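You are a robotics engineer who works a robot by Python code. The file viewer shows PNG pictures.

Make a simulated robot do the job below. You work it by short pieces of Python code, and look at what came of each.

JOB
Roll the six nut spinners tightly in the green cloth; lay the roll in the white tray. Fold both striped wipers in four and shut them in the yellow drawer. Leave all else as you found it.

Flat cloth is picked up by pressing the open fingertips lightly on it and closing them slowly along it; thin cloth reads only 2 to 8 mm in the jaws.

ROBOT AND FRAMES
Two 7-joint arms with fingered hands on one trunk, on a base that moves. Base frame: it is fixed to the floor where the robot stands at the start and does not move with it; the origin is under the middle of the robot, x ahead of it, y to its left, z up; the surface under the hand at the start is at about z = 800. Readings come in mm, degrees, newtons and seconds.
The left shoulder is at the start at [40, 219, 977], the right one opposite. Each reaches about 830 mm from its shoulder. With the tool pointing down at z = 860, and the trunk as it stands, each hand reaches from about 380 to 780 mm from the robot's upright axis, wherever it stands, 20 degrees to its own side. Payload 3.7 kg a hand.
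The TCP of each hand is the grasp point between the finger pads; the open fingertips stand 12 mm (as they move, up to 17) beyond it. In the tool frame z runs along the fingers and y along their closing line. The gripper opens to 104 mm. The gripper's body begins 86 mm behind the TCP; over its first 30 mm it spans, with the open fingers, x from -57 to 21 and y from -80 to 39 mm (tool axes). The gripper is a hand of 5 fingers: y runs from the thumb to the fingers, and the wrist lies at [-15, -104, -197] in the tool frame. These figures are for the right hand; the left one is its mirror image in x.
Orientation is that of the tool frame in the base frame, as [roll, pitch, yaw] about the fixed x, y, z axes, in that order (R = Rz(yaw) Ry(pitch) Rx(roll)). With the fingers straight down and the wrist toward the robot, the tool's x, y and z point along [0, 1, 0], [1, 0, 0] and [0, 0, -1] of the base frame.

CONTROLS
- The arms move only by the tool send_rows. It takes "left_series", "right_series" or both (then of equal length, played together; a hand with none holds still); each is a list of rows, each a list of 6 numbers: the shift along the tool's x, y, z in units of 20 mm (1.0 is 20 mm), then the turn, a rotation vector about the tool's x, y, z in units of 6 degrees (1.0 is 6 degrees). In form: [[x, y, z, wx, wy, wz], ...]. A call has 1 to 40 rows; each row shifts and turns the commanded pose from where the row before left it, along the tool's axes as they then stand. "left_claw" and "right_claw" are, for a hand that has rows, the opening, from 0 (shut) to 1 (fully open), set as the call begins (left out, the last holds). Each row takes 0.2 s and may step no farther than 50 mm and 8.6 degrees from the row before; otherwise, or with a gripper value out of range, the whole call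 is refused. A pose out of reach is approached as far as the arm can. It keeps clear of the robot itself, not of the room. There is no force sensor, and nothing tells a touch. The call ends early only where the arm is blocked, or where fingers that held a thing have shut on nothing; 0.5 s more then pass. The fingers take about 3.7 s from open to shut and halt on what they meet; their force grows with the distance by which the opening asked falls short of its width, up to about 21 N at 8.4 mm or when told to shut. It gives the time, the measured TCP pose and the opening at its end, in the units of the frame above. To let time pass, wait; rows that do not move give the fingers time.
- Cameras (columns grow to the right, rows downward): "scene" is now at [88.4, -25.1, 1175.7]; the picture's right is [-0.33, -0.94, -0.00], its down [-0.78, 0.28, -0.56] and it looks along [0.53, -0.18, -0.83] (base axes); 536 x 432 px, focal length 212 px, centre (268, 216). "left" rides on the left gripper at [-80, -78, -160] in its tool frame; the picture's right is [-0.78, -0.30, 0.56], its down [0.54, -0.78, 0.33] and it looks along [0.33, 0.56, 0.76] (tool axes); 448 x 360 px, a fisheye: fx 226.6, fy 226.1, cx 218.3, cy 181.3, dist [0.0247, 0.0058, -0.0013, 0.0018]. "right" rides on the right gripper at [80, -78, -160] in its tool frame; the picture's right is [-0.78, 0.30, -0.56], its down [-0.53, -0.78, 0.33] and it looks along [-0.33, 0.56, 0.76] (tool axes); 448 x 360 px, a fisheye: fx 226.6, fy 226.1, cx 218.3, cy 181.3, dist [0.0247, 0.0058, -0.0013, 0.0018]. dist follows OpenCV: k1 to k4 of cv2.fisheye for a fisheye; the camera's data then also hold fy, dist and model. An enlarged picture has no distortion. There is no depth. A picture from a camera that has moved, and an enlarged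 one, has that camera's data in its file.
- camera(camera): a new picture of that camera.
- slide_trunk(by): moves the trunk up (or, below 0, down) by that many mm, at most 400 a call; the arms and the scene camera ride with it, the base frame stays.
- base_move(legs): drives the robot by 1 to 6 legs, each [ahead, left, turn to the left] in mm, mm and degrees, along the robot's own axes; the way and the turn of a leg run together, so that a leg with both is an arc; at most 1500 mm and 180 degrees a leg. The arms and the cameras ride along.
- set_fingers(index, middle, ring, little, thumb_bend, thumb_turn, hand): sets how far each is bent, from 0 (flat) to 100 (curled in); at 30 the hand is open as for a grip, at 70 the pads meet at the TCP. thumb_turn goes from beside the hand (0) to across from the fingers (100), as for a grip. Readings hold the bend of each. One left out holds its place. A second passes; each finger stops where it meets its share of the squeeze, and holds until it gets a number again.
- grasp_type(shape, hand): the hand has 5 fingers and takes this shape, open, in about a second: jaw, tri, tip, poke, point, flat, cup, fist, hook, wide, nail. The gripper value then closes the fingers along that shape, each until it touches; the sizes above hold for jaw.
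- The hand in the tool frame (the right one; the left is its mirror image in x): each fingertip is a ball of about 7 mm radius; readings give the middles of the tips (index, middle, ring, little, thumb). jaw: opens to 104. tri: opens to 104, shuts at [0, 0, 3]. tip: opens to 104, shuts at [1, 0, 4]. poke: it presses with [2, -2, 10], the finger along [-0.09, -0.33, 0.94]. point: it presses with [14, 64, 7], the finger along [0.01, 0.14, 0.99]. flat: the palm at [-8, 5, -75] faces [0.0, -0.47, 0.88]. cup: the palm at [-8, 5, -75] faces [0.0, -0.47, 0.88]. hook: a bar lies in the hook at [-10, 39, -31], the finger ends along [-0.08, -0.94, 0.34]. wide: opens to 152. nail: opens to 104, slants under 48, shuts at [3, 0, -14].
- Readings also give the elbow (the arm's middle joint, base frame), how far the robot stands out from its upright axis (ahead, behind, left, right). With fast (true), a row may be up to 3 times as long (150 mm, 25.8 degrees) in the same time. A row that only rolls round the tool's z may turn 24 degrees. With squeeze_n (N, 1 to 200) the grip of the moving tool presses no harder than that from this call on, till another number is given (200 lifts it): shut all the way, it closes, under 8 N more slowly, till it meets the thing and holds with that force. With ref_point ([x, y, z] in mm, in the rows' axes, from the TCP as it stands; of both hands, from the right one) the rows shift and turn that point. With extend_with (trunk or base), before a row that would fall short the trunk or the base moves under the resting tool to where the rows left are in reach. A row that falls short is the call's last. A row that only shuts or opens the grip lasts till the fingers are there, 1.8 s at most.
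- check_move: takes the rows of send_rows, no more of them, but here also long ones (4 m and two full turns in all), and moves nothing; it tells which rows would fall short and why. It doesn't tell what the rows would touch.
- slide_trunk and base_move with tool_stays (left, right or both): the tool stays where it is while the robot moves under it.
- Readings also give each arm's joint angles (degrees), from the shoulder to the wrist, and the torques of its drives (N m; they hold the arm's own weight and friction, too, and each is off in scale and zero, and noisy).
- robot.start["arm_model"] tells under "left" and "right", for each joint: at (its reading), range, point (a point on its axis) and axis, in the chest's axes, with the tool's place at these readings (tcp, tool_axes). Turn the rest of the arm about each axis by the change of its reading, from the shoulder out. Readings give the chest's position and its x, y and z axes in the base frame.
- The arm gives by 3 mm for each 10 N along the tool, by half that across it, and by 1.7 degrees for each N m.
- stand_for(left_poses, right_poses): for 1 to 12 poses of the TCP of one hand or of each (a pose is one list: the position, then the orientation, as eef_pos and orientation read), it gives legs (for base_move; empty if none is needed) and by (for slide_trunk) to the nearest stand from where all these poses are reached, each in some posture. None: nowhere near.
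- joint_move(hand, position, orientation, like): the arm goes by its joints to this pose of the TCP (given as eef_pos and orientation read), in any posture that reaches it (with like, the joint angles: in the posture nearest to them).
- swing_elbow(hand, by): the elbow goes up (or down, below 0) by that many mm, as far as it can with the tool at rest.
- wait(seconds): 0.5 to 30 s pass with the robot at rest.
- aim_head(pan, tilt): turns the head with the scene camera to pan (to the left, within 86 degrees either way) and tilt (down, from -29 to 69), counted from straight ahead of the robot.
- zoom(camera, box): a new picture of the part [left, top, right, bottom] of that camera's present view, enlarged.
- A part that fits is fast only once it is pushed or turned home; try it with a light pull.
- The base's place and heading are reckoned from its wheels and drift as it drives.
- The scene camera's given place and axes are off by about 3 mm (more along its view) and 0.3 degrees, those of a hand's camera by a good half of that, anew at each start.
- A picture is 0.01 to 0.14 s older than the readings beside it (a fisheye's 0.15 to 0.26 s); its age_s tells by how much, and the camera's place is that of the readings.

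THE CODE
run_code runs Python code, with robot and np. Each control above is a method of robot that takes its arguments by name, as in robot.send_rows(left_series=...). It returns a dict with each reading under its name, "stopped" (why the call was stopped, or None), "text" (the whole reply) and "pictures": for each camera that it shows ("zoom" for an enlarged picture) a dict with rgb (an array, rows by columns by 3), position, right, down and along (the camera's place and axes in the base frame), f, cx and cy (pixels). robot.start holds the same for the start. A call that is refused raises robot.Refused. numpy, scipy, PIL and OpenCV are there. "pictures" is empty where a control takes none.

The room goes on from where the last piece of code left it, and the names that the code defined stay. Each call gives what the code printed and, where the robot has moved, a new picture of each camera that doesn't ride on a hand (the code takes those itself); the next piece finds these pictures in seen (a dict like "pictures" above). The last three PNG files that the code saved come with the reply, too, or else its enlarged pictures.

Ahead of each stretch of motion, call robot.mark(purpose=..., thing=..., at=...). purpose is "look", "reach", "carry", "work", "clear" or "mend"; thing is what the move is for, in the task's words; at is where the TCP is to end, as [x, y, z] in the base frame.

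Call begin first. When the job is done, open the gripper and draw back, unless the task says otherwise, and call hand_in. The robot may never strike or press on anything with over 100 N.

Request:
begin()

```text
The code runs in /workdir/runs/start0.
time_s: 0.0
left_eef_pos: [582.4, 89.9, 904.6]
left_orientation: [179.9, -0.1, 89.7]
left_opening: 103.7
left_shape: jaw
left_bend: [30.0, 30.0, 30.0, 30.0, 30.0, 97.0]
left_fingertips: [[-6.2, 57.7, 2.3], [10.5, 59.0, 4.5], [28.3, 60.4, 0.3], [43.1, 56.5, -19.3], [-0.1, -58.3, 1.5]]
left_joint angles: [83.0, 21.3, -55.3, 87.8, 48.3, -100.0, 49.5]
left_joint torques: [13.92, 0.29, 4.07, 2.73, -0.78, 0.5, -0.1]
left_elbow: [341.1, 319.0, 952.1]
right_eef_pos: [455.8, -394.9, 919.6]
right_orientation: [-179.8, -0.5, 90.1]
right_opening: 103.7
right_shape: jaw
right_bend: [30.0, 30.0, 30.0, 30.0, 30.0, 97.0]
right_fingertips: [[6.4, 58.1, 3.4], [-10.5, 59.0, 4.4], [-27.8, 59.1, 0.4], [-42.7, 57.1, -18.6], [0.0, -59.9, 1.6]]
right_joint angles: [-3.8, 119.1, 9.1, 108.1, 104.1, -51.1, 26.1]
right_joint torques: [7.22, 8.99, 5.5, -4.63, -0.39, 0.78, 0.13]
right_elbow: [69.9, -495.1, 1132.0]
trunk travel left (down, up): [-214.0, 257.0]
robot x, y, heading: [0.4, -4.6, -0.0]
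stands out: [660.0, 430.0, 400.0, 570.0]
chest position: [1.1, -1.1, 976.5]
chest axes: [[1.0, 0.0, -0.0013], [0.0, 1.0, 0.0014], [0.0013, -0.0014, 1.0]]
head pan, tilt: [-19.4, 56.1]
at 0 s; pictures: scene
```

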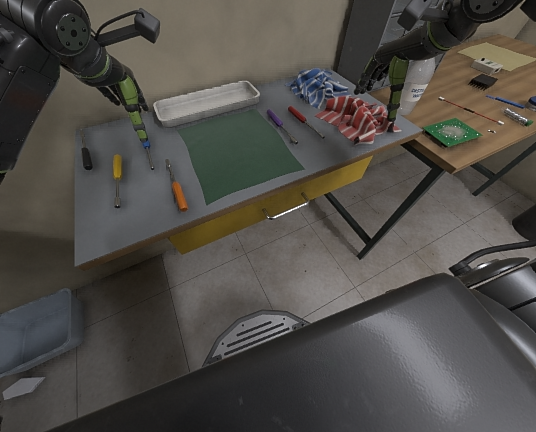

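```python
import numpy as np, cv2, json
from PIL import Image
print(robot.start.keys())
print(json.dumps(robot.start['arm_model'], default=str))
p=robot.start['pictures']['scene']
print({k:v for k,v in p.items() if k!='rgb'})
def save(p,name,scale=1):
    im=Image.fromarray(p['rgb'])
    if scale!=1: im=im.resize((int(im.width*scale),int(im.height*scale)),Image.LANCZOS)
    im.save(name)
z1=robot.zoom(camera='scene',box=[60,70,260,270])
z2=robot.zoom(camera='scene',box=[230,40,430,240])
print(z1['text'])
for z in (z1,z2):
    p=z['pictures']['zoom']; print(p['rgb'].shape,{k:v for k,v in p.items() if k!='rgb'})
```

```text
dict_keys(['stopped', 'text', 'time_s', 'left_eef_pos', 'left_orientation', 'left_opening', 'left_shape', 'left_bend', 'left_fingertips', 'left_joint angles', 'left_joint torques', 'left_elbow', 'right_eef_pos', 'right_orientation', 'right_opening', 'right_shape', 'right_bend', 'right_fingertips', 'right_joint angles', 'right_joint torques', 'right_elbow', 'trunk travel left (down, up)', 'robot x, y, heading', 'stands out', 'chest position', 'chest axes', 'head pan, tilt', 'pictures', 'arm_model'])
{"left": {"at": [83.01, 21.27, -55.26, 87.82, 48.26, -99.97, 49.51], "range": [[-66.0, 170.0], [-23.0, 147.0], [-147.0, 147.0], [2.0, 144.0], [-164.0, 164.0], [-115.0, 115.0], [-172.0, 172.0]], "point": [[38.8, 151.9, 0.4], [38.8, 220.5, 0.3], [126.8, 255.0, -10.4], [339.5, 320.2, -24.8], [395.2, 257.7, 21.8], [474.7, 108.2, 126.6], [508.0, 108.0, 82.8]], "axis": [[0.0, -1.0, 0.0014], [0.1205, 0.0013, 0.9927], [-0.9251, -0.3626, 0.1128], [0.1062, -0.5322, -0.8399], [-0.3995, 0.7507, -0.5262], [-0.6088, -0.6464, -0.46], [-0.6059, 0.0045, 0.7955]], "slides": [false, false, false, false, false, false, false], "tcp": [580.1, 92.4, -70.1], "tool_axes": [[0.0057,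 1.0, -0.0013], [1.0, -0.0057, 0.0051], [0.0051, -0.0013, -1.0]]}, "right": {"at": [-3.75, 119.07, 9.1, 108.05, 104.08, -51.07, 26.05], "range": [[-66.0, 170.0], [-23.0, 147.0], [-147.0, 147.0], [2.0, 144.0], [-164.0, 164.0], [-115.0, 115.0], [-172.0, 172.0]], "point": [[38.8, -149.3, 0.8], [38.8, -217.8, 0.9], [41.8, -300.9, 47.2], [68.6, -493.3, 156.6], [163.0, -477.2, 158.8], [349.3, -408.8, 143.0], [382.3, -408.4, 99.0]], "axis": [[0.0, -1.0, 0.0014], [-0.9979, 0.0001, 0.0642], [0.0312, -0.8733, 0.4861], [-0.1025, 0.481, 0.8707], [0.9356, 0.3438, -0.0798], [0.3525, -0.8993, 0.2589], [0.6013, 0.0057, -0.799]], "slides": [false, false, false, false, false, false, false], "tcp": [453.6, -392.4, -54.3], "tool_axes": [[-0.0018, 1.0, 0.0058], [1.0, 0.0018, -0.0006], [-0.0006, 0.0058, -1.0]]}}
{'position': array([  88.4,  -25.1, 1175.7]), 'right': array([-3.314e-01, -9.435e-01, -9.000e-04]), 'down': array([-0.7839,  0.2758, -0.5563]), 'along': array([ 0.5251, -0.1837, -0.831 ]), 'f': 211.8, 'cx': 268.0, 'cy': 216.0, 'age_s': 0.119}
2.16 times; it has an f, cx and cy of its own
(432, 536, 3) {'position': array([  88.4,  -25.1, 1175.7]), 'right': array([-3.314e-01, -9.435e-01, -9.000e-04]), 'down': array([-0.7839,  0.2758, -0.5563]), 'along': array([ 0.5251, -0.1837, -0.831 ]), 'f': 457.5, 'cx': 501.3, 'cy': 315.4, 'age_s': 0.119}
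(432, 536, 3) {'position': array([  88.4,  -25.1, 1175.7]), 'right': array([-3.314e-01, -9.435e-01, -9.000e-04]), 'down': array([-0.7839,  0.2758, -0.5563]), 'along': array([ 0.5251, -0.1837, -0.831 ]), 'f': 457.5, 'cx': 134.1, 'cy': 380.2, 'age_s': 0.119}
at 0 s; pictures: 002_zoom.png, 003_zoom.png
```

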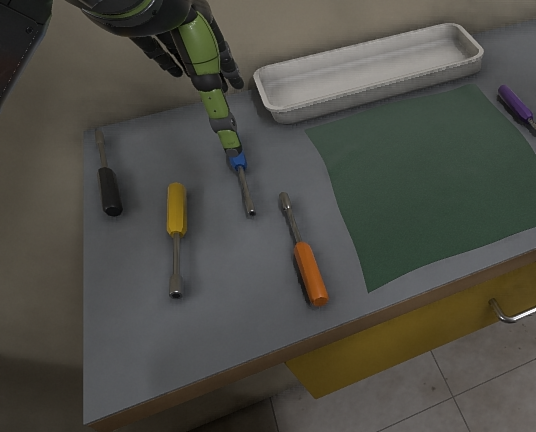

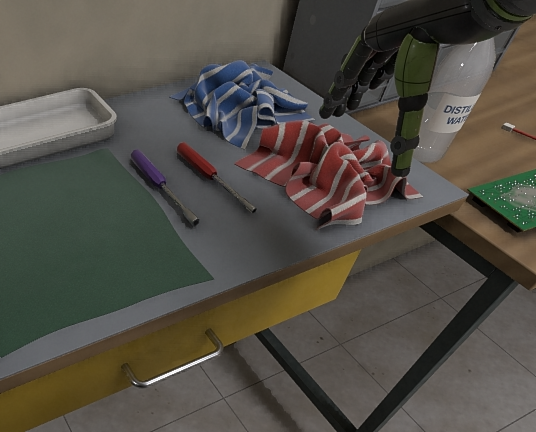

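```python
from scipy.spatial.transform import Rotation as Rot
def ray(p,u,v):
    if p.get('model') and 'fish' in str(p.get('model')):
        K=np.array([[p['f'],0,p['cx']],[0,p['fy'],p['cy']],[0,0,1.]])
        xy=cv2.fisheye.undistortPoints(np.array([[[u,v]]],float),K,np.array(p['dist'],float))[0,0]
        x,y=xy
    else:
        x=(u-p['cx'])/p['f']; y=(v-p['cy'])/p.get('fy',p['f'])
    d=np.array(p['along'])+x*np.array(p['right'])+y*np.array(p['down'])
    return np.array(p['position'],float),d/np.linalg.norm(d)
def onz(p,u,v,z=800):
    o,d=ray(p,u,v); return o+d*(z-o[2])/d[2]
def proj(p,P):
    P=np.asarray(P,float); q=P-np.array(p['position'])
    c=np.stack([q@np.array(p['right']),q@np.array(p['down']),q@np.array(p['along'])],-1)
    if p.get('model') and 'fish' in str(p.get('model')):
        r=np.hypot(c[...,0],c[...,1]); th=np.arctan2(r,c[...,2]); k=p['dist']
        td=th*(1+k[0]*th**2+k[1]*th**4+k[2]*th**6+k[3]*th**8)
        s=td/np.maximum(r,1e-9)
        return np.stack([p['f']*c[...,0]*s+p['cx'],p['fy']*c[...,1]*s+p['cy']],-1)
    zz=np.where(c[...,2]>1e-6,c[...,2],1e-6)
    return np.stack([p['f']*c[...,0]/zz+p['cx'],p.get('fy',p['f'])*c[...,1]/zz+p['cy']],-1)
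def tri(obs):
    A=np.zeros((3,3));b=np.zeros(3)
    for p,u,v in obs:
        o,d=ray(p,u,v); M=np.eye(3)-np.outer(d,d); A+=M; b+=M@o
    X=np.linalg.solve(A,b)
    return X,[float(np.linalg.norm(np.cross(X-ray(p,u,v)[0],ray(p,u,v)[1]))) for p,u,v in obs]
def topview(ps,x0,x1,y0,y1,z=800,s=1.0,grid=50,name=None):
    # image: up = +x, left = +y
    if isinstance(ps,dict): ps=[ps]
    H=int((x1-x0)*s);W=int((y1-y0)*s)
    xs=x1-(np.arange(H)+.5)/s; ys=y1-(np.arange(W)+.5)/s
    X,Y=np.meshgrid(xs,ys,indexing='ij'); P=np.stack([X,Y,np.full_like(X,z)],-1)
    out=np.zeros((H,W,3),np.uint8)
    for p in ps:
        uv=proj(p,P).astype(np.float32)
        im=cv2.remap(p['rgb'],uv[...,0]-.5,uv[...,1]-.5,cv2.INTER_CUBIC)
        m=(uv[...,0]>1)&(uv[...,0]<p['rgb'].shape[1]-1)&(uv[...,1]>1)&(uv[...,1]<p['rgb'].shape[0]-1)
        out[m]=im[m]
    if grid:
        o=out.copy()
        for x in range(int(np.ceil(x0/grid))*grid,int(x1)+1,grid):
            r=int((x1-x)*s); cv2.line(o,(0,r),(W,r),(255,255,0),1)
        for y in range(int(np.ceil(y0/grid))*grid,int(y1)+1,grid):
            c=int((y1-y)*s); cv2.line(o,(c,0),(c,H),(255,255,0),1)
        out=cv2.addWeighted(out,.8,o,.2,0)
        for x in range(int(np.ceil(x0/grid))*grid,int(x1)+1,grid):
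            cv2.putText(out,str(x),(2,int((x1-x)*s)-2),cv2.FONT_HERSHEY_SIMPLEX,.4,(255,255,0),1)
        for y in range(int(np.ceil(y0/grid))*grid,int(y1)+1,grid):
            cv2.putText(out,str(y),(int((y1-y)*s)+2,12),cv2.FONT_HERSHEY_SIMPLEX,.4,(255,255,0),1)
    if name: Image.fromarray(out).save(name)
    return out
def zoom(box,cam='scene'):
    return robot.zoom(camera=cam,box=[int(b) for b in box])['pictures']['zoom']
def cam(c): return robot.camera(camera=c)['pictures'][c]
S0=robot.start['pictures']['scene']
tiles0=[zoom([x,y,x+110,y+88]) for x in range(60,400,100) for y in (50,125,200)]
L0=cam('left');R0=cam('right')
print({k:v for k,v in L0.items() if k!='rgb'})
topview([S0]+tiles0,300,800,-560,340,s=1.6,name='top.png')
save(L0,'l.png',2);save(R0,'r.png',2)
```

```text
{'position': array([ 504.3,   10.5, 1063.8]), 'right': array([-0.2989, -0.7733, -0.559 ]), 'down': array([-0.773 ,  0.5398, -0.3334]), 'along': array([ 0.5597,  0.3325, -0.7591]), 'f': 226.6, 'cx': 218.3, 'cy': 181.3, 'fy': 226.1, 'dist': array([ 0.0247,  0.0058, -0.0013,  0.0018]), 'model': 'fisheye', 'age_s': 0.221}
at 0 s; pictures: top.png, l.png, r.png
```

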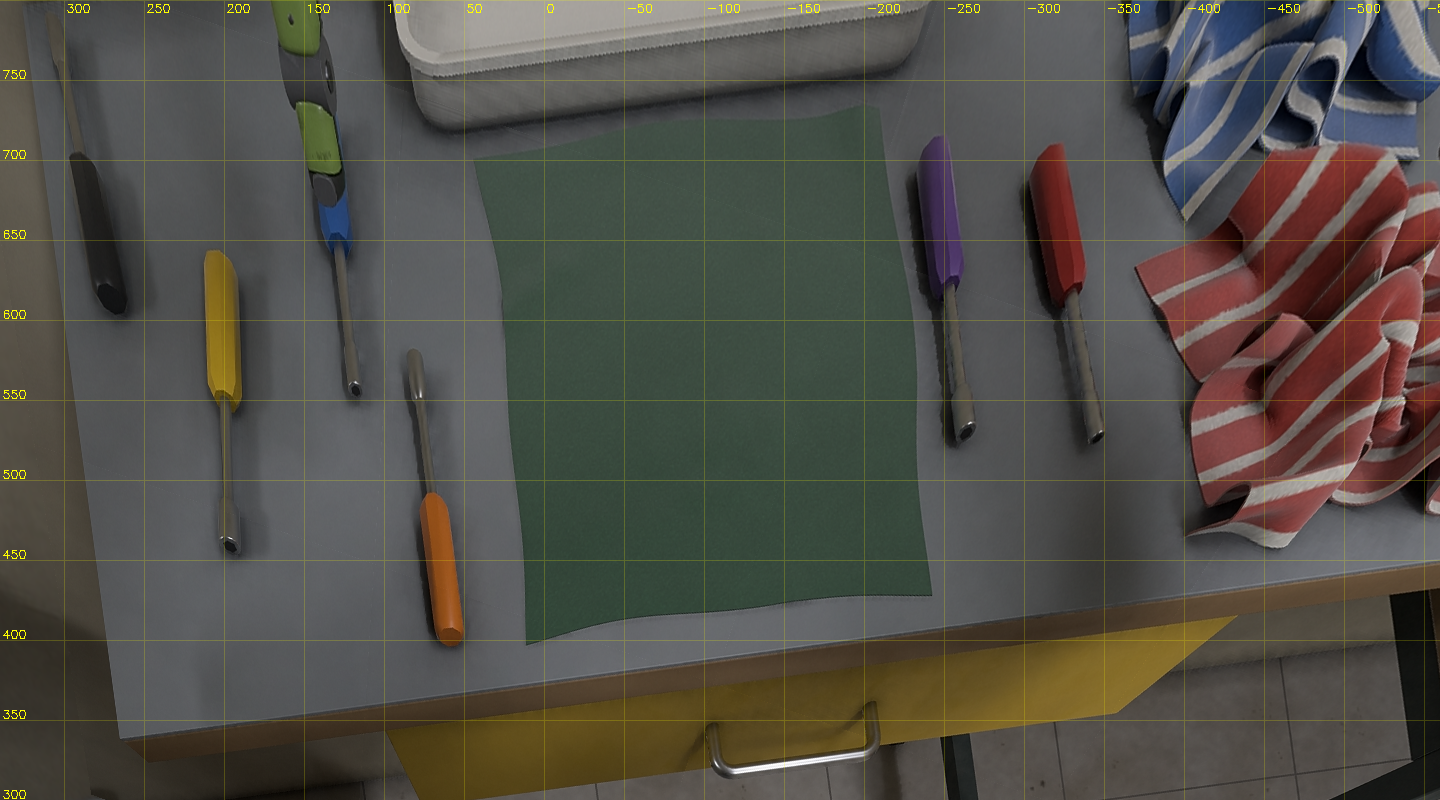

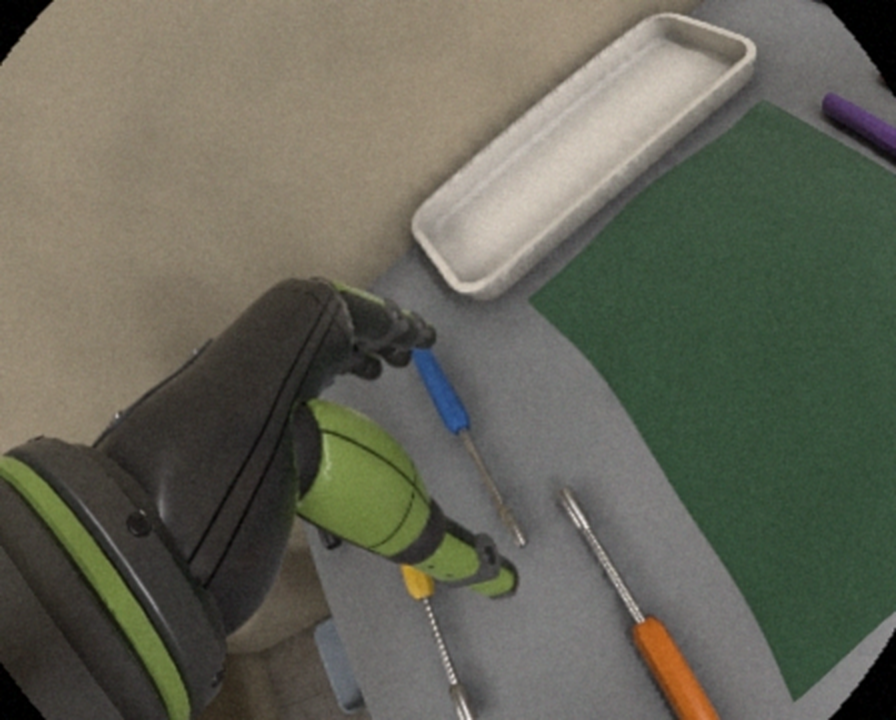

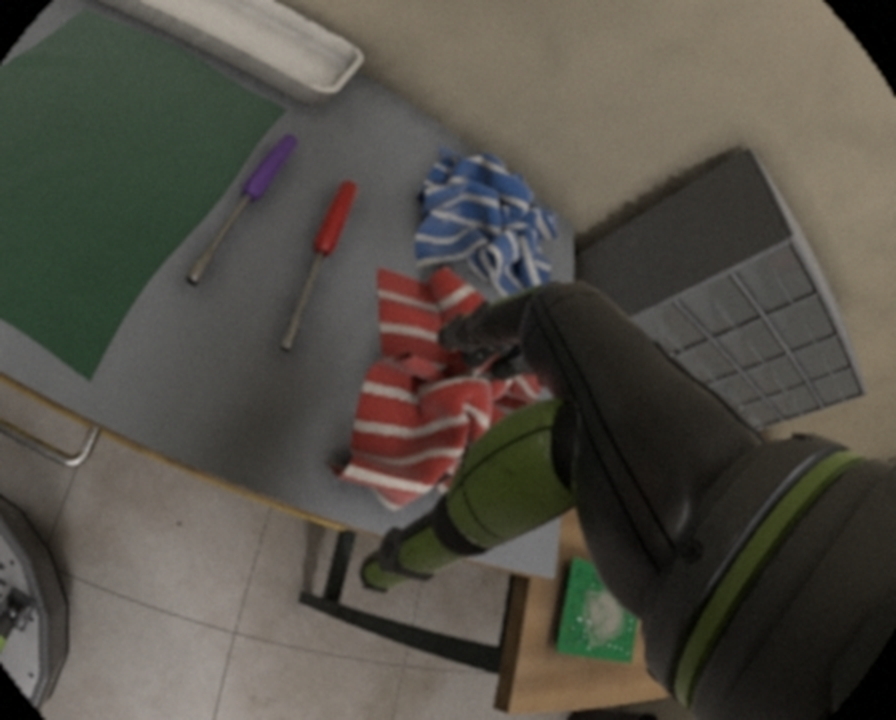

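```python
def so(P): 
    uv=proj(S0,P); return (S0,uv[0],uv[1])
print(tri([so([701,44,800]),(L0,264,150)]))
print(tri([so([397,11,800]),(L0,397.5,350)]))
print(tri([so([734,-209,800]),(L0,381,50),(R0,143.5,55)]))
print(tri([so([428,-242,800]),(R0,44,189)]))
print(tri([so([633,-369,800]),(R0,188.5,134)]))
topview([S0]+tiles0,250,1000,-800,400,s=1.2,name='top.png')
a=zoom([280,55,400,152]);save(a,'a.png',2)
b=zoom([140,70,270,175]);save(b,'b.png',2)
```

```text
(array([695.55058763,  42.28071227, 803.34575078]), [1.079057159711226, 1.0790571597112262])
(array([398.37938015,  10.64096101, 798.36223398]), [0.4926987433712477, 0.4926987433712448])
(array([ 721.35139438, -203.18113261,  805.81556376]), [2.7041993482026894, 1.7644379770404617, 1.7649153322662328])
(array([ 426.04009846, -236.71071766,  806.42495113]), [3.789557052142943, 3.789557052143021])
(array([ 610.86425515, -353.87977281,  816.50481058]), [1.2409118293569836, 1.2409118293568056])
at 0 s; pictures: top.png, a.png, b.png
```

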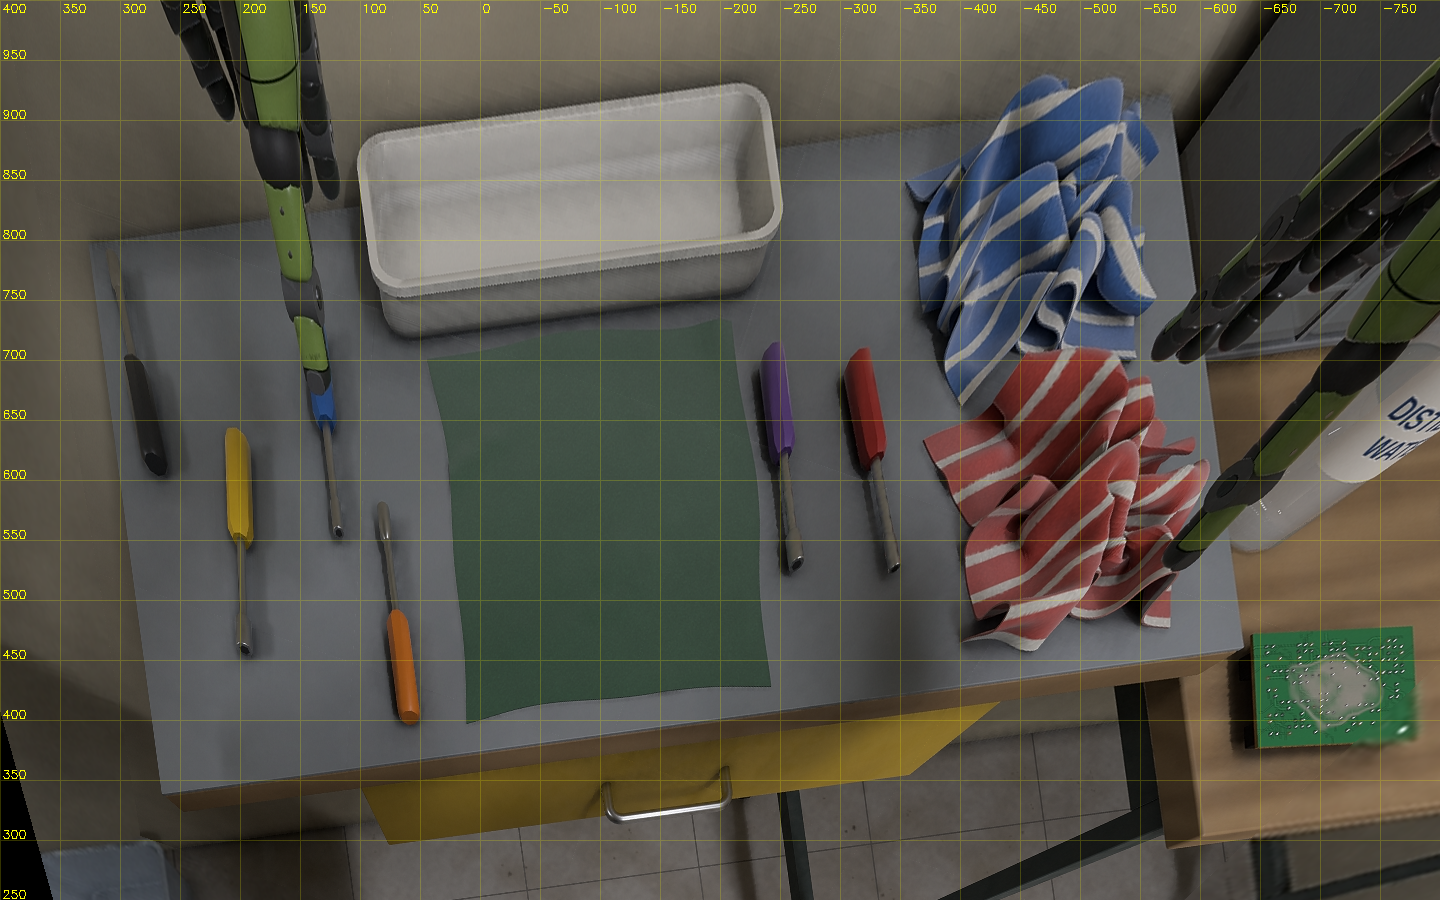

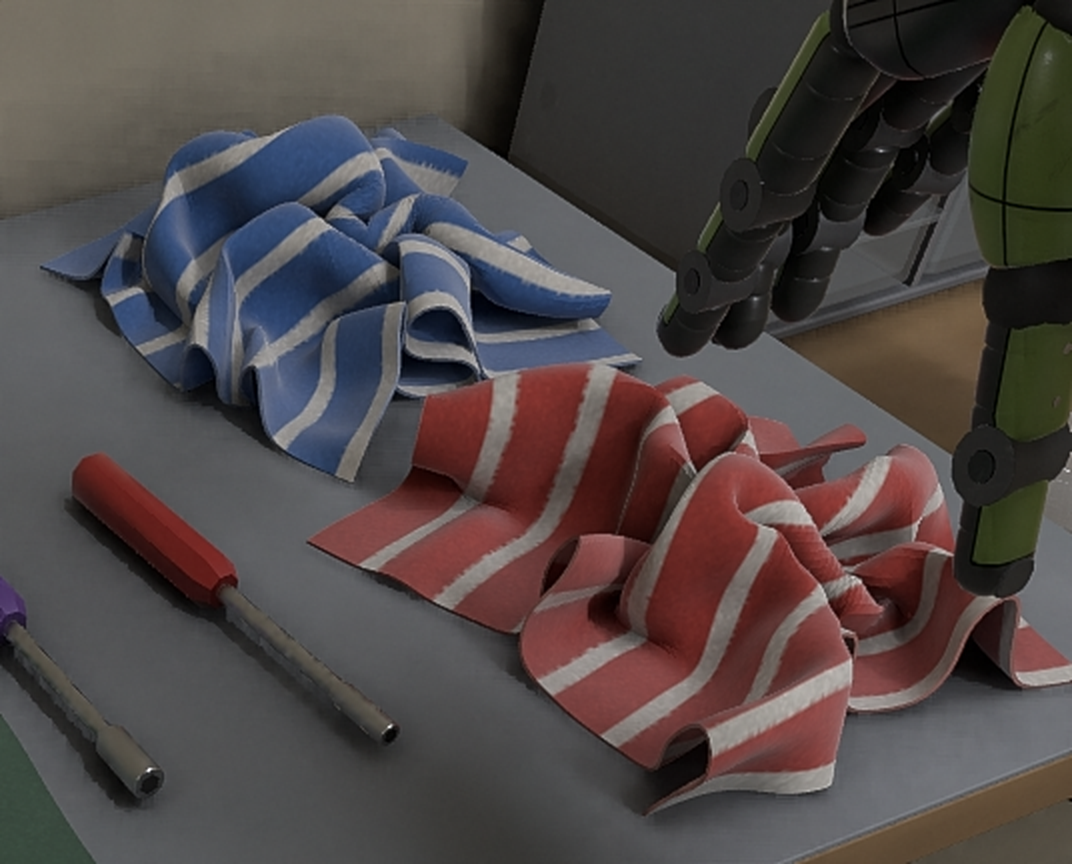

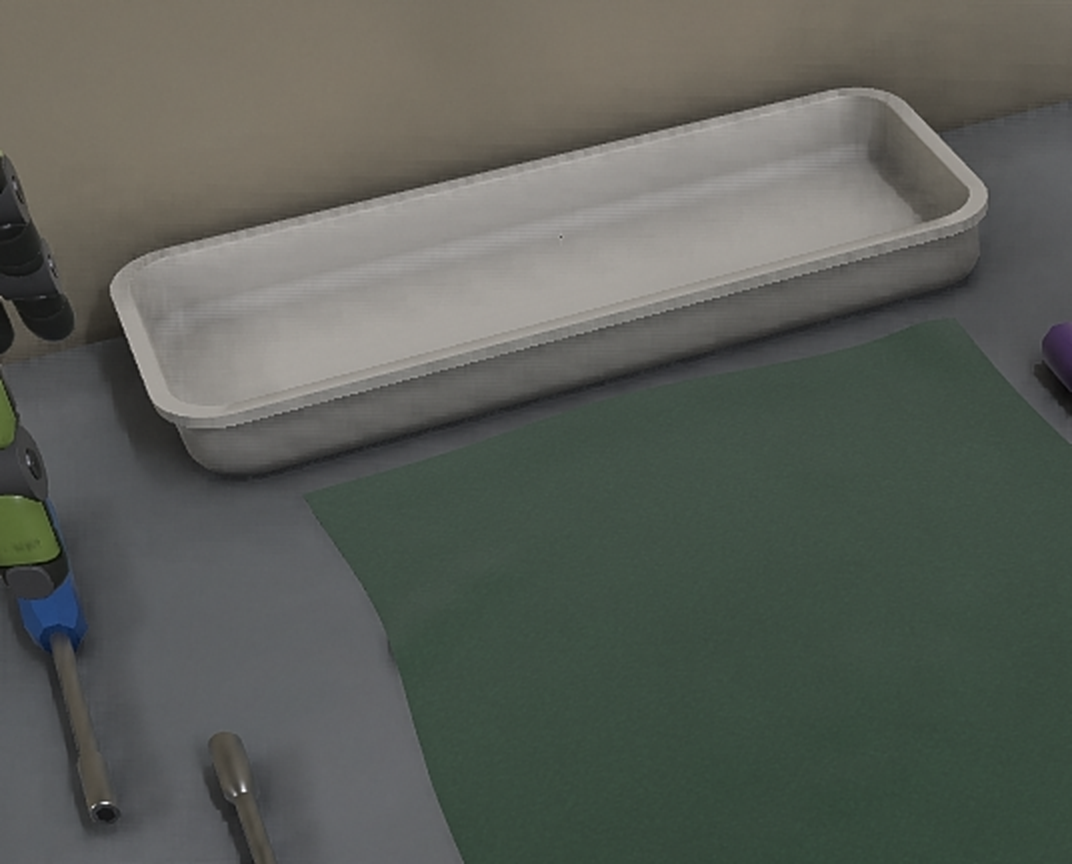

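```python
TH=np.radians(7.65)
RB=Rot.from_euler('z',TH).as_matrix()   # bench axes -> base
def B(a,b=None,z=None):
    v=np.array(a,float) if b is None else np.array([a,b,z],float)
    return v@RB.T
def Bi(P): return np.asarray(P,float)@RB
def bcam(p):
    q=dict(p)
    for k in ('position','right','down','along'): q[k]=Bi(p[k])
    return q
def btop(ps,a0,a1,b0,b1,z=802,s=2,grid=50,name='top.png'):
    if isinstance(ps,dict): ps=[ps]
    return topview([bcam(p) for p in ps],a0,a1,b0,b1,z,s,grid,name)
t1=[zoom([x,y,x+74,y+60]) for x in (70,130) for y in (115,165)]
t2=[zoom([258,98,258+74,98+60])]
btop([S0]+tiles0+t1,360,850,-60,240,z=811,s=2.5,grid=20,name='a.png')
btop([S0]+tiles0+t2,450,720,-460,-260,z=811,s=3,grid=20,name='b.png')
btop([L0],360,850,-400,240,z=811,s=2,grid=20,name='c.png')
```

```text
at 0 s; pictures: a.png, b.png, c.png
```

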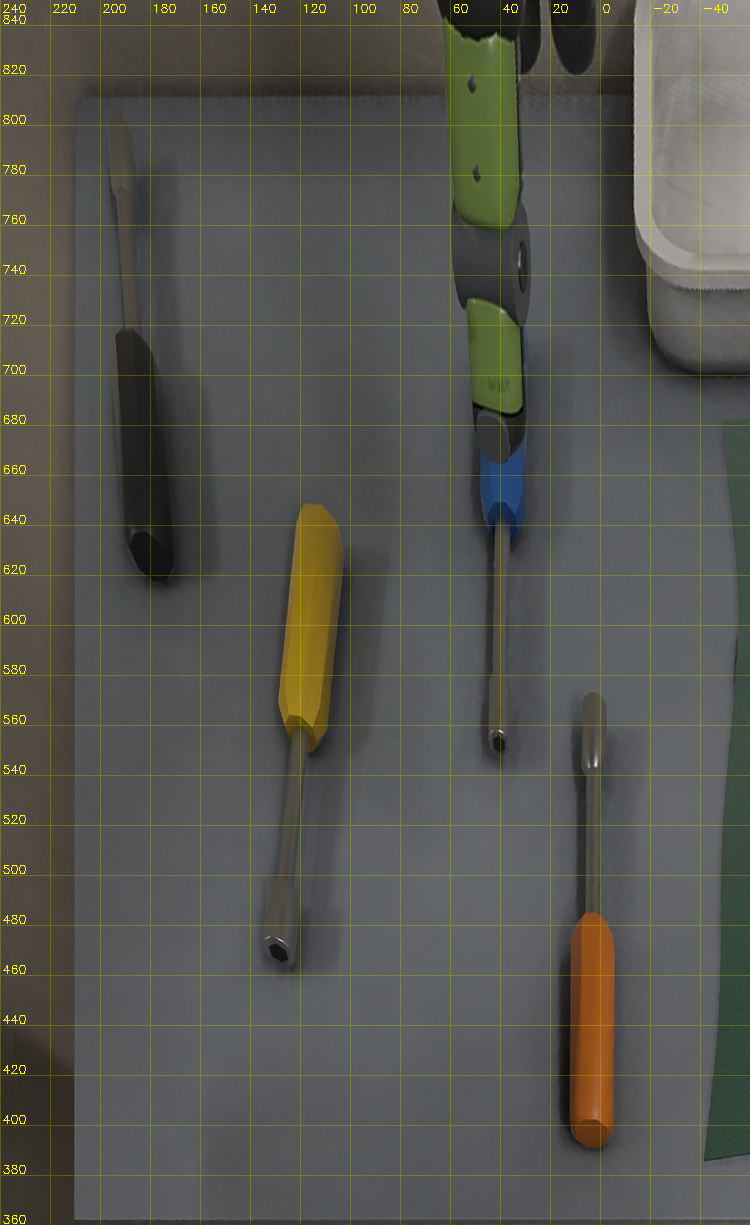

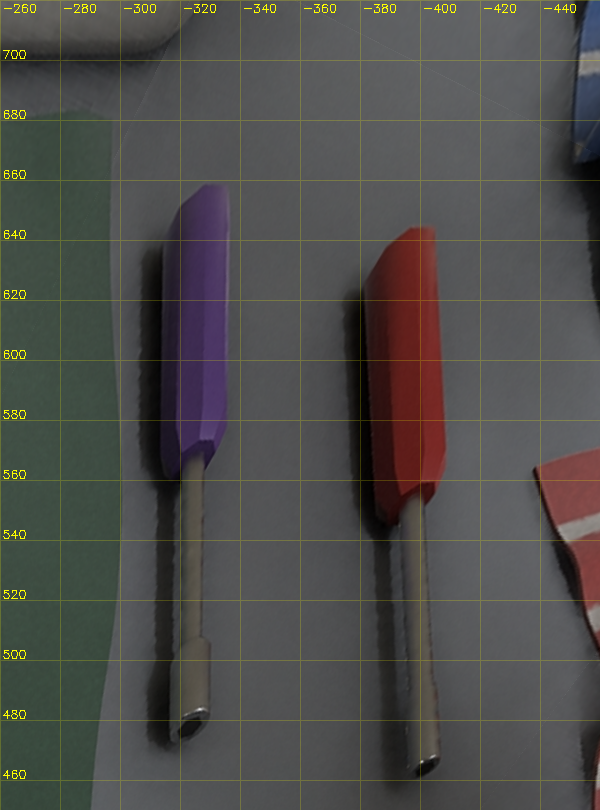

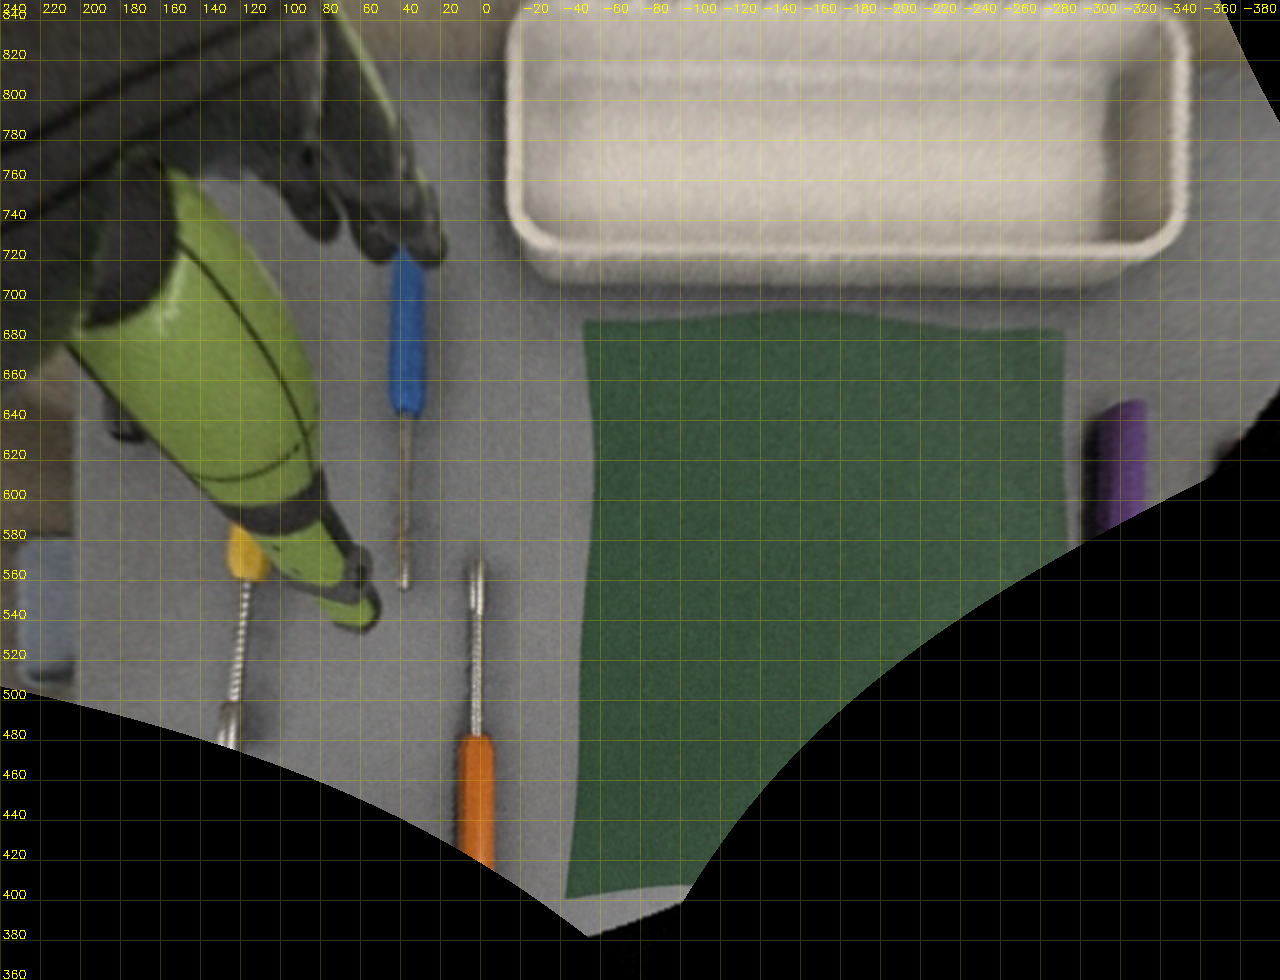

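```python
AM=robot.start['arm_model']
def fk(h,q,full=False):
    m=AM[h]; R=np.eye(3); t=np.zeros(3); pts=[];axs=[]
    for i in range(7):
        p=np.array(m['point'][i]); a=np.array(m['axis'][i]); a=a/np.linalg.norm(a)
        pts.append(R@p+t); axs.append(R@a)
        Ri=Rot.from_rotvec(a*np.radians(q[i]-m['at'][i])).as_matrix()
        t=R@(p-Ri@p)+t; R=R@Ri
    P=R@np.array(m['tcp'])+t; Rt=R@np.array(m['tool_axes']).T
    return (P,Rt,np.array(pts),np.array(axs)) if full else (P,Rt)
def ik(h,P,Rt,q0,it=150):
    rg=np.array(AM[h]['range']); q=np.array(q0,float); mid=rg.mean(1); hw=(rg[:,1]-rg[:,0])/2
    for k in range(it):
        p,R,pts,axs=fk(h,q,True)
        e=np.r_[P-p,200*Rot.from_matrix(Rt@R.T).as_rotvec()]
        J=np.r_[np.cross(axs,p-pts).T,200*axs.T]
        Ji=J.T@np.linalg.inv(J@J.T+100*np.eye(6))
        g=-((q-mid)/hw)**5*0.15
        dq=Ji@e+((np.eye(7)-np.linalg.pinv(J)@J)@g if k<it-15 else 0)
        dq*=min(1,0.2/max(1e-9,abs(dq).max()))
        q=np.clip(q+np.degrees(dq),rg[:,0],rg[:,1])
    p,R=fk(h,q)
    return q,np.linalg.norm(np.r_[P-p,200*Rot.from_matrix(Rt@R.T).as_rotvec()]),np.minimum(q-rg[:,0],rg[:,1]-q).min()
R0d=np.array([[0,1,0],[1,0,0],[0,0,-1.]]).T
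def ORI(yaw=0,pitch=0,side=0):
    """bench-frame tool orientation. yaw: closing line (thumb->fingers) turned left from +a.
    pitch>0: fingers tip toward tool +y (forward). side>0: fingers tip toward tool +x."""
    return Rot.from_euler('z',yaw,degrees=True).as_matrix()@R0d@Rot.from_rotvec([-np.radians(pitch),0,0]).as_matrix()@Rot.from_rotvec([0,np.radians(side),0]).as_matrix()
print(ORI(0,20,0)[:,2],ORI(0,0,20)[:,2])
def test(stand,items):
    for nm,h,P,R in items:
        q,e,m=ik(h,np.array(P,float)-np.array(stand),R,AM[h]['at'],80)
        print('  ',nm,h,np.round(q),round(e,1),'margin',round(m))
items=[('black','left',(692,186,813),ORI(-84)),('yellow','left',(580,118,813),ORI(-95)),('blue','left',(662,39,813),ORI(-91)),
('orangeL','left',(462,3,813),ORI(-90)),('orangeR','right',(462,3,813),ORI(90)),('purple','right',(588,-324,813),ORI(89)),('red','right',(574,-395,813),ORI(92)),
('placeL','left',(470,-145,813),ORI(0)),('placeR','right',(470,-200,813),ORI(0)),('edgeL','left',(400,-100,812),ORI(-25)),('edgeR','right',(400,-245,812),ORI(25)),
('trayL','left',(775,-125,830),ORI(-20,15)),('trayR','right',(775,-225,830),ORI(20,15))]
for st in [(0,0,976),(60,-120,976),(80,-150,1050),(90,-170,1100)]:
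    print(st); test(st,items)
print(onz(S0,262,310,250),onz(S0,262,310,150))
```

```text
[ 0.34202014  0.         -0.93969262] [ 0.          0.34202014 -0.93969262]
(0, 0, 976)
   black left [ 92.   7. -49.   2.  84. -89. -88.] 38.4 margin 0
   yellow left [ 83.  23. -64.  52. 104. -89. -66.] 0.0 margin 26
   blue left [ 92.  -6. -49.   2.  86. -86. -83.] 26.2 margin 0
   orangeL left [ 78.  26. -67.  92.  96. -75. -28.] 0.0 margin 40
   orangeR right [-66. 147.  66.  92. 135. -45. -43.] 63.4 margin 0
   purple right [ -66.  147.   44.   33.  164.  -88. -100.] 85.0 margin 0
   red right [ -66.  146.   48.   19.  162. -101. -109.] 136.1 margin 0
   placeL left [100.  -7. -95.  84.  64. -86.  93.] 0.0 margin 16
   placeR right [-45. 135.  41. 123.  69. -51.  82.] 0.0 margin 12
   edgeL left [ 98.   9. -91. 111.  61. -80.  81.] 0.0 margin 32
   edgeR right [-24. 116.  21. 132.  81. -38.  38.] 0.0 margin 12
   trayL left [ 88. -22. -78.   7.  64. -34.  15.] 41.6 margin 1
   trayR right [-66. 147.  50.  42. 143. -28. -21.] 171.2 margin 0
(60, -120, 976)
   black left [ 89.  23. -48.  13.  86. -99. -91.] 13.1 margin 11
   yellow left [ 80.  45. -65.  71. 112. -91. -68.] 0.0 margin 24
   blue left [ 84.  22. -62.  43. 102. -91. -70.] 0.0 margin 24
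   orangeL left [ 72.  50. -60. 111. 104. -77. -32.] 0.0 margin 33
   orangeR right [-66. 147.  73. 100. 116. -38. -14.] 167.9 margin 0
   purple right [-66. 139.  54.  74. 150. -64. -77.] 2.7 margin 0
   red right [-66. 132.  54.  71. 149. -73. -85.] 0.3 margin 0
   placeL left [ 108.   14. -100.  117.   67.  -86.  106.] 0.0 margin 27
   placeR right [-59. 147.  65. 130.  67. -72. 103.] 8.3 margin 0
   edgeL left [100.  30. -92. 138.  62. -82.  86.] 0.0 margin 6
   edgeR right [-40. 133.  45. 144.  63. -48.  82.] 16.8 margin 0
   trayL left [ 81.   7. -65.  54.  47. -55.  27.] 0.0 margin 30
   trayR right [-66. 147.  57.  68.  88. -26.  37.] 129.7 margin 0
(80, -150, 1050)
   black left [  85.   22.  -47.    2.   84.  -95. -103.] 6.7 margin 0
   yellow left [ 68.  50. -61.  75. 109. -87. -74.] 0.0 margin 28
   blue left [ 74.  29. -60.  52. 101. -87. -73.] 0.0 margin 28
   orangeL left [ 57.  56. -57. 115.  98. -73. -39.] 0.0 margin 29
   orangeR right [-66. 147.  66. 105. 101. -27.  -0.] 226.1 margin 0
   purple right [-66. 143.  44.  82. 157. -49. -83.] 14.8 margin 0
   red right [-66. 135.  42.  80. 155. -58. -91.] 6.8 margin 0
   placeL left [  93.   18. -101.  124.   51.  -91.  109.] 0.0 margin 20
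   placeR right [-66. 147.  62. 132.  54. -76. 117.] 77.5 margin 0
   edgeL left [ 79.  36. -91. 144.  42. -87.  83.] 0.9 margin 0
   edgeR right [-59. 144.  45. 144.  38. -58. 105.] 35.7 margin 0
   trayL left [ 70.  14. -64.  64.  40. -53.  30.] 0.0 margin 37
   trayR right [-66. 147.  50.  76.  59. -21.  70.] 171.6 margin 0
(90, -170, 1100)
   black left [  76.   28.  -46.   13.   86.  -93. -102.] 9.3 margin 11
   yellow left [ 60.  51. -58.  74. 106. -85. -79.] 0.0 margin 30
   blue left [ 68.  31. -58.  52.  99. -84. -77.] 0.0 margin 31
   orangeL left [ 47.  59. -55. 115.  95. -69. -45.] 0.0 margin 29
   orangeR right [-66. 147.  62. 107.  85. -22.  15.] 274.7 margin 0
   purple right [-66. 147.  38.  84. 164. -41. -89.] 42.4 margin 0
   red right [-66. 139.  35.  83. 164. -48. -98.] 26.0 margin 0
   placeL left [ 78.  23. -98. 127.  37. -96. 104.] 0.0 margin 17
   placeR right [-66. 147.  56. 132.  46. -77. 127.] 144.5 margin 0
   edgeL left [ 58.  42. -84. 144.  27. -89.  72.] 5.0 margin 0
   edgeR right [-66. 147.  44. 144.  26. -64. 114.] 65.0 margin 0
   trayL left [ 64.  17. -64.  67.  36. -49.  31.] 0.0 margin 40
   trayR right [-66. 147.  47.  79.  38. -22.  93.] 216.6 margin 0
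[248.6408229  -54.78767066 250.        ] [265.95105547 -57.99472161 150.        ]
at 0 s; pictures: none, as the robot has not moved
```

```python
QL=np.array([83,21,-55,88,48,-100,49.]); QR=np.array([83,21,55,88,-48,-100,-49.])
for sg in [(1,1,-1,1,-1,1,-1),(1,1,-1,1,-1,-1,-1),(1,1,1,1,1,1,1),(1,1,1,1,1,-1,1),(1,1,-1,1,1,1,1),(1,1,1,1,-1,1,-1)]:
    print(sg,np.round(fk('right',QL*np.array(sg))[0]))
```

```text
(1, 1, -1, 1, -1, 1, -1) [ 375. -657.  -42.]
(1, 1, -1, 1, -1, -1, -1) [ 188. -441.  292.]
(1, 1, 1, 1, 1, 1, 1) [580. -88. -68.]
(1, 1, 1, 1, 1, -1, 1) [ 289. -131.  253.]
(1, 1, -1, 1, 1, 1, 1) [ 466. -482.  250.]
(1, 1, 1, 1, -1, 1, -1) [ 545. -297.  214.]
at 0 s; pictures: none, as the robot has not moved
```

```python
def test(stand,items,seed=QL):
    for nm,h,P,R in items:
        q,e,m=ik(h,np.array(P,float)-np.array(stand),R,seed,80)
        el=fk(h,q,True)[2][3]+np.array(stand)
        print('  ',nm,h,np.round(q),round(e,1),'margin',round(m),'elbow',np.round(el))
items=[('black','left',(692,186,813),ORI(-84)),('black12','left',(692,186,813),ORI(-84,0,12)),('blackrev','left',(692,186,813),ORI(96)),('yellow','left',(580,118,813),ORI(-95)),('blue','left',(662,39,813),ORI(-91)),
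('orangeL','left',(462,3,813),ORI(-90)),('orangeR','right',(462,3,813),ORI(90)),('orangeLrev','left',(462,3,813),ORI(90)),('purple','right',(588,-324,813),ORI(89)),('red','right',(574,-395,813),ORI(92)),
('placeL','left',(470,-145,813),ORI(0)),('placeR','right',(470,-200,813),ORI(0)),('edgeL','left',(400,-100,812),ORI(-25)),('edgeR','right',(400,-245,812),ORI(25)),('edgeL0','left',(400,-70,812),ORI(0)),
('trayL','left',(775,-125,830),ORI(-20,15)),('trayR','right',(775,-225,830),ORI(20,15)),('flatR','right',(480,-175,830),ORI(0,28))]
for st in [(60,-120,1020),(70,-150,1080),(60,-170,1150)]:
    print(st); test(st,items)
```

```text
(60, -120, 1020)
   black left [ 89.  19. -48.   2.  85. -95. -99.] 12.4 margin 0 elbow [ 405.  187. 1026.]
   black12 left [ 77.  34. -52.  40.  95. -85. -87.] 0.0 margin 30 elbow [365. 267. 969.]
   blackrev left [  87.   16.  -83.   38.   49. -107.  112.] 0.0 margin 8 elbow [ 409.  170. 1006.]
   yellow left [ 74.  45. -63.  71. 109. -88. -70.] 0.0 margin 27 elbow [329. 311. 962.]
   blue left [ 79.  23. -60.  43. 100. -89. -73.] 0.0 margin 26 elbow [395. 206. 972.]
   orangeL left [ 65.  50. -60. 111.  99. -74. -34.] 0.0 margin 33 elbow [301. 331. 937.]
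   orangeR right [ 75.  11. -74.  94.  83. -67. -11.] 0.0 margin 34 elbow [ 405. -379.  946.]
   orangeLrev left [ 120.   10. -126.  105.  108.  -93.  170.] 0.0 margin 2 elbow [ 379.  138. 1166.]
   purple right [ 72.  43. -61.  74. 105. -84. -61.] 0.0 margin 31 elbow [ 335. -539.  954.]
   red right [ 72.  49. -61.  71. 110. -89. -72.] 0.0 margin 26 elbow [ 311. -567.  964.]
   placeL left [  99.   13. -100.  117.   58.  -88.  107.] 0.0 margin 27 elbow [ 409.  155. 1066.]
   placeR right [ 93.  36. -95. 130.  52. -89.  96.] 0.0 margin 14 elbow [ 367. -508. 1032.]
   edgeL left [ 90.  30. -93. 138.  51. -84.  85.] 0.0 margin 6 elbow [ 383.  242. 1019.]
   edgeR right [ 72.  57. -74. 144.  52. -81.  63.] 16.6 margin 0 elbow [ 282. -592.  968.]
   edgeL0 left [ 103.   24. -104.  139.   58.  -92.  117.] 0.0 margin 5 elbow [ 389.  213. 1083.]
   trayL left [ 76.   7. -66.  54.  43. -52.  28.] 0.0 margin 30 elbow [409. 121. 953.]
   trayR right [ 72.  21. -58.  63.  49. -53.  17.] 0.0 margin 44 elbow [ 389. -436.  936.]
   flatR right [  50.   25.  -70.  138.   -7. -110.   70.] 0.0 margin 5 elbow [ 329. -456.  836.]
(70, -150, 1080)
   black left [  82.   22.  -48.    3.   86.  -92. -104.] 15.4 margin 1 elbow [ 408.  173. 1054.]
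   black12 left [ 70.  35. -49.  37.  94. -83. -95.] 0.0 margin 32 elbow [ 365.  241. 1002.]
   blackrev left [  78.   21.  -76.   42.   42. -104.  113.] 0.0 margin 11 elbow [ 407.  164. 1024.]
   yellow left [ 65.  47. -60.  70. 106. -86. -77.] 0.0 margin 29 elbow [320. 291. 993.]
   blue left [ 72.  26. -58.  45.  98. -86. -78.] 0.0 margin 29 elbow [390. 194. 999.]
   orangeL left [ 53.  54. -57. 112.  96. -71. -42.] 0.0 margin 32 elbow [276. 317. 970.]
   orangeR right [ 68.   6. -77.  90.  75. -64. -12.] 0.0 margin 29 elbow [ 405. -383.  967.]
   orangeLrev left [ 108.   16. -125.  109.   96.  -94.  172.] 13.5 margin 0 elbow [ 406.  143. 1167.]
   purple right [ 64.  40. -59.  77.  99. -78. -60.] 0.0 margin 37 elbow [ 340. -559.  978.]
   red right [ 63.  48. -58.  76. 104. -83. -70.] 0.0 margin 32 elbow [ 315. -591.  987.]
   placeL left [ 84.  19. -99. 122.  43. -93. 104.] 0.0 margin 22 elbow [ 412.  158. 1045.]
   placeR right [ 80.  29. -95. 127.  40. -93.  99.] 0.0 margin 17 elbow [ 390. -507. 1029.]
   edgeL left [ 68.  37. -88. 141.  35. -88.  76.] 0.0 margin 3 elbow [355. 247. 983.]
   edgeR right [ 60.  49. -79. 144.  35. -84.  66.] 4.2 margin 0 elbow [ 304. -594.  972.]
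   edgeL0 left [  82.   32. -102.  142.   38.  -99.  110.] 0.0 margin 2 elbow [ 384.  223. 1037.]
   trayL left [ 68.  12. -64.  59.  39. -48.  28.] 0.0 margin 35 elbow [404. 118. 973.]
   trayR right [ 66.  19. -61.  63.  43. -48.  23.] 0.0 margin 42 elbow [ 393. -452.  967.]
   flatR right [ 20.  13. -58. 132. -31. -95.  51.] 0.0 margin 12 elbow [ 226. -423.  791.]
(60, -170, 1150)
   black left [  76.   22.  -48.    2.   88.  -86. -110.] 36.6 margin 0 elbow [ 393.  156. 1092.]
   black12 left [  75.   23.  -42.    2.   87.  -80. -118.] 7.9 margin 0 elbow [ 390.  162. 1088.]
   blackrev left [ 71.  12. -60.  22.  23. -92. 105.] 0.0 margin 20 elbow [ 399.   99. 1059.]
   yellow left [ 59.  43. -57.  59. 102. -85. -88.] 0.0 margin 30 elbow [ 313.  253. 1032.]
   blue left [ 69.  19. -52.  25.  91. -85. -93.] 0.0 margin 23 elbow [ 388.  137. 1052.]
   orangeL left [ 45.  53. -57. 104.  93. -67. -53.] 0.0 margin 40 elbow [ 250.  294. 1013.]
   orangeR right [ 60.   2. -78.  79.  70. -59. -19.] 0.0 margin 25 elbow [ 377. -377.  998.]
   orangeLrev left [  84.   25. -110.  105.   74. -107.  172.] 2.5 margin 0 elbow [ 392.  167. 1114.]
   purple right [ 57.  34. -58.  70.  94. -74. -65.] 0.0 margin 41 elbow [ 334. -551. 1013.]
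   red right [ 56.  41. -56.  69.  99. -79. -75.] 0.0 margin 36 elbow [ 312. -584. 1021.]
   placeL left [ 60.  24. -87. 118.  24. -94.  89.] 0.0 margin 21 elbow [ 356.  163. 1001.]
   placeR right [ 59.  26. -87. 118.  23. -94.  88.] 0.0 margin 21 elbow [ 352. -508. 1000.]
   edgeL left [ 44.  42. -77. 135.  20. -81.  61.] 0.0 margin 9 elbow [275. 247. 973.]
   edgeR right [ 43.  43. -76. 135.  21. -80.  60.] 0.0 margin 9 elbow [ 269. -591.  976.]
   edgeL0 left [ 47.  39. -83. 137.  15. -98.  86.] 0.0 margin 7 elbow [290. 237. 977.]
   trayL left [ 64.  10. -64.  49.  40. -37.  23.] 0.0 margin 33 elbow [ 385.   89. 1018.]
   trayR right [ 63.  12. -64.  50.  41. -37.  22.] 0.0 margin 35 elbow [ 383. -436. 1017.]
   flatR right [ 18.  14. -63. 120. -36. -85.  61.] 0.0 margin 24 elbow [ 202. -450.  857.]
at 0 s; pictures: none, as the robot has not moved
```

```python
ST={}
def upd(r):
    for k,v in r.items():
        if k not in('text','pictures'): ST[k]=v
    if r.get('stopped'): print('STOPPED:',r['stopped'])
    return r
upd(robot.start)
def pose(h):
    return Bi(ST[h+'_eef_pos']), RB.T@Rot.from_euler('xyz',ST[h+'_orientation'],degrees=True).as_matrix()
def ang(R):
    yaw=np.degrees(np.arctan2(R[1,1],R[0,1]))
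    M=(Rot.from_euler('z',yaw,degrees=True).as_matrix()@R0d).T@R
    e=Rot.from_matrix(M).as_euler('XYZ',degrees=True)
    return np.round([yaw,-e[0],e[1]],1)
def show(hs=('left','right')):
    for h in hs:
        P,R=pose(h); print(h,np.round(P,1),ang(R),'open',ST[h+'_opening'],ST[h+'_shape'],'q',np.round(ST[h+'_joint angles']),'elb',np.round(Bi(ST[h+'_elbow'])))
    x,y,t=ST['robot x, y, heading']; print('t',ST['time_s'],'base',np.round(Bi([x,y,0])[:2],1),t,'chest z',ST['chest position'][2])
def mark(p,t,at): robot.mark(purpose=p,thing=t,at=[float(round(v,1)) for v in B(at)])
def base_to(a,b,head=7.65,**kw):
    x,y,t=ST['robot x, y, heading']; d=B(a,b,0)[:2]-np.array([x,y]); dt=head-t
    m=np.radians(t+dt/2); leg=[d[0]*np.cos(m)+d[1]*np.sin(m),-d[0]*np.sin(m)+d[1]*np.cos(m),dt]
    return upd(robot.base_move(legs=[[float(v) for v in leg]],**kw))
mark('reach','nut spinners',(637,-60,1015))
upd(robot.slide_trunk(by=105))
r=base_to(55,-155); print(r['text'])
upd(robot.aim_head(pan=0,tilt=48))
show()
```

```text
time_s: 3.9
left_eef_pos: [639.4, 27.0, 1009.7]
left_orientation: [179.9, -0.2, 97.3]
left_opening: 103.7
left_shape: jaw
left_bend: [30.0, 30.0, 30.0, 30.0, 30.0, 97.0]
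left_fingertips: [[-6.2, 57.7, 2.3], [10.5, 59.0, 4.5], [28.3, 60.4, 0.3], [43.1, 56.5, -19.3], [-0.1, -58.3, 1.5]]
left_joint angles: [83.0, 21.3, -55.2, 87.9, 48.3, -100.1, 49.5]
left_joint torques: [13.81, 0.53, 4.01, 2.68, -0.69, 0.47, -0.09]
left_elbow: [370.1, 222.0, 1057.0]
right_eef_pos: [578.0, -470.2, 1023.9]
right_orientation: [-179.8, -0.6, 97.7]
right_opening: 103.7
right_shape: jaw
right_bend: [30.0, 30.0, 30.0, 30.0, 30.0, 97.0]
right_fingertips: [[6.4, 58.1, 3.4], [-10.5, 59.0, 4.4], [-27.8, 59.1, 0.4], [-42.7, 57.1, -18.6], [0.0, -59.9, 1.6]]
right_joint angles: [-3.6, 119.2, 8.9, 108.2, 104.2, -51.0, 26.1]
right_joint torques: [7.69, 9.33, 5.54, -4.44, -0.48, 0.69, 0.18]
right_elbow: [208.0, -619.8, 1238.1]
trunk travel left (down, up): [-319.0, 152.0]
robot x, y, heading: [76.8, -140.5, 7.5]
stands out: [660.0, 390.0, 400.0, 570.0]
chest position: [76.0, -140.5, 1081.1]
chest axes: [[0.9913, 0.132, -0.0017], [-0.132, 0.9913, 0.0016], [0.0019, -0.0014, 1.0]]
head pan, tilt: [-19.4, 56.1]
left [ 637.2  -58.2 1009.5] [-0.4  0.1  0.1] open 103.7 jaw q [  83.   21.  -55.   88.   48. -100.   50.] elb [ 396.  171. 1056.]
right [ 510.3 -542.9 1024. ] [ 0.1 -0.2  0.5] open 103.7 jaw q [ -4. 119.   9. 108. 104. -51.  26.] elb [ 124. -642. 1237.]
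t 5.1 base [  57.3 -149.5] 7.5 chest z 1081.1
at 5 s; pictures: scene
```

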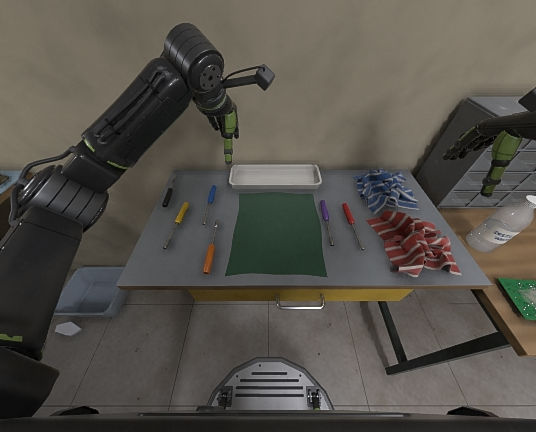

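```python
def scan(a0,a1,b0,b1,z=800,w=90,ztop=None):
    """zoom tiles covering a bench region"""
    S=cam('scene'); 
    C=[[a,b,zz] for a in (a0,a1) for b in (b0,b1) for zz in (z,ztop or z)]
    uv=proj(S,B(C)); u0,v0=np.maximum(uv.min(0)-2,0); u1,v1=np.minimum(uv.max(0)+2,[536,432])
    h=int(w*432/536); out=[S]
    for x in np.arange(u0,u1,w-3):
        for y in np.arange(v0,v1,h-3):
            x_=int(min(x,536-w)); y_=int(min(y,432-h))
            out.append(zoom([x_,y_,x_+w,y_+h]))
    return out
import io,contextlib
T1=scan(360,850,-700,230)
S1=T1[0]; print(S1['position'],len(T1))
btop(T1,350,850,-480,230,z=809,s=2.2,grid=20,name='a.png')
L1=cam('left');R1=cam('right')
btop([L1],350,850,-480,230,z=809,s=2.2,grid=20,name='b.png')
```

```text
[ 174.2 -127.4 1290.8] 11
at 5 s; pictures: a.png, b.png
```

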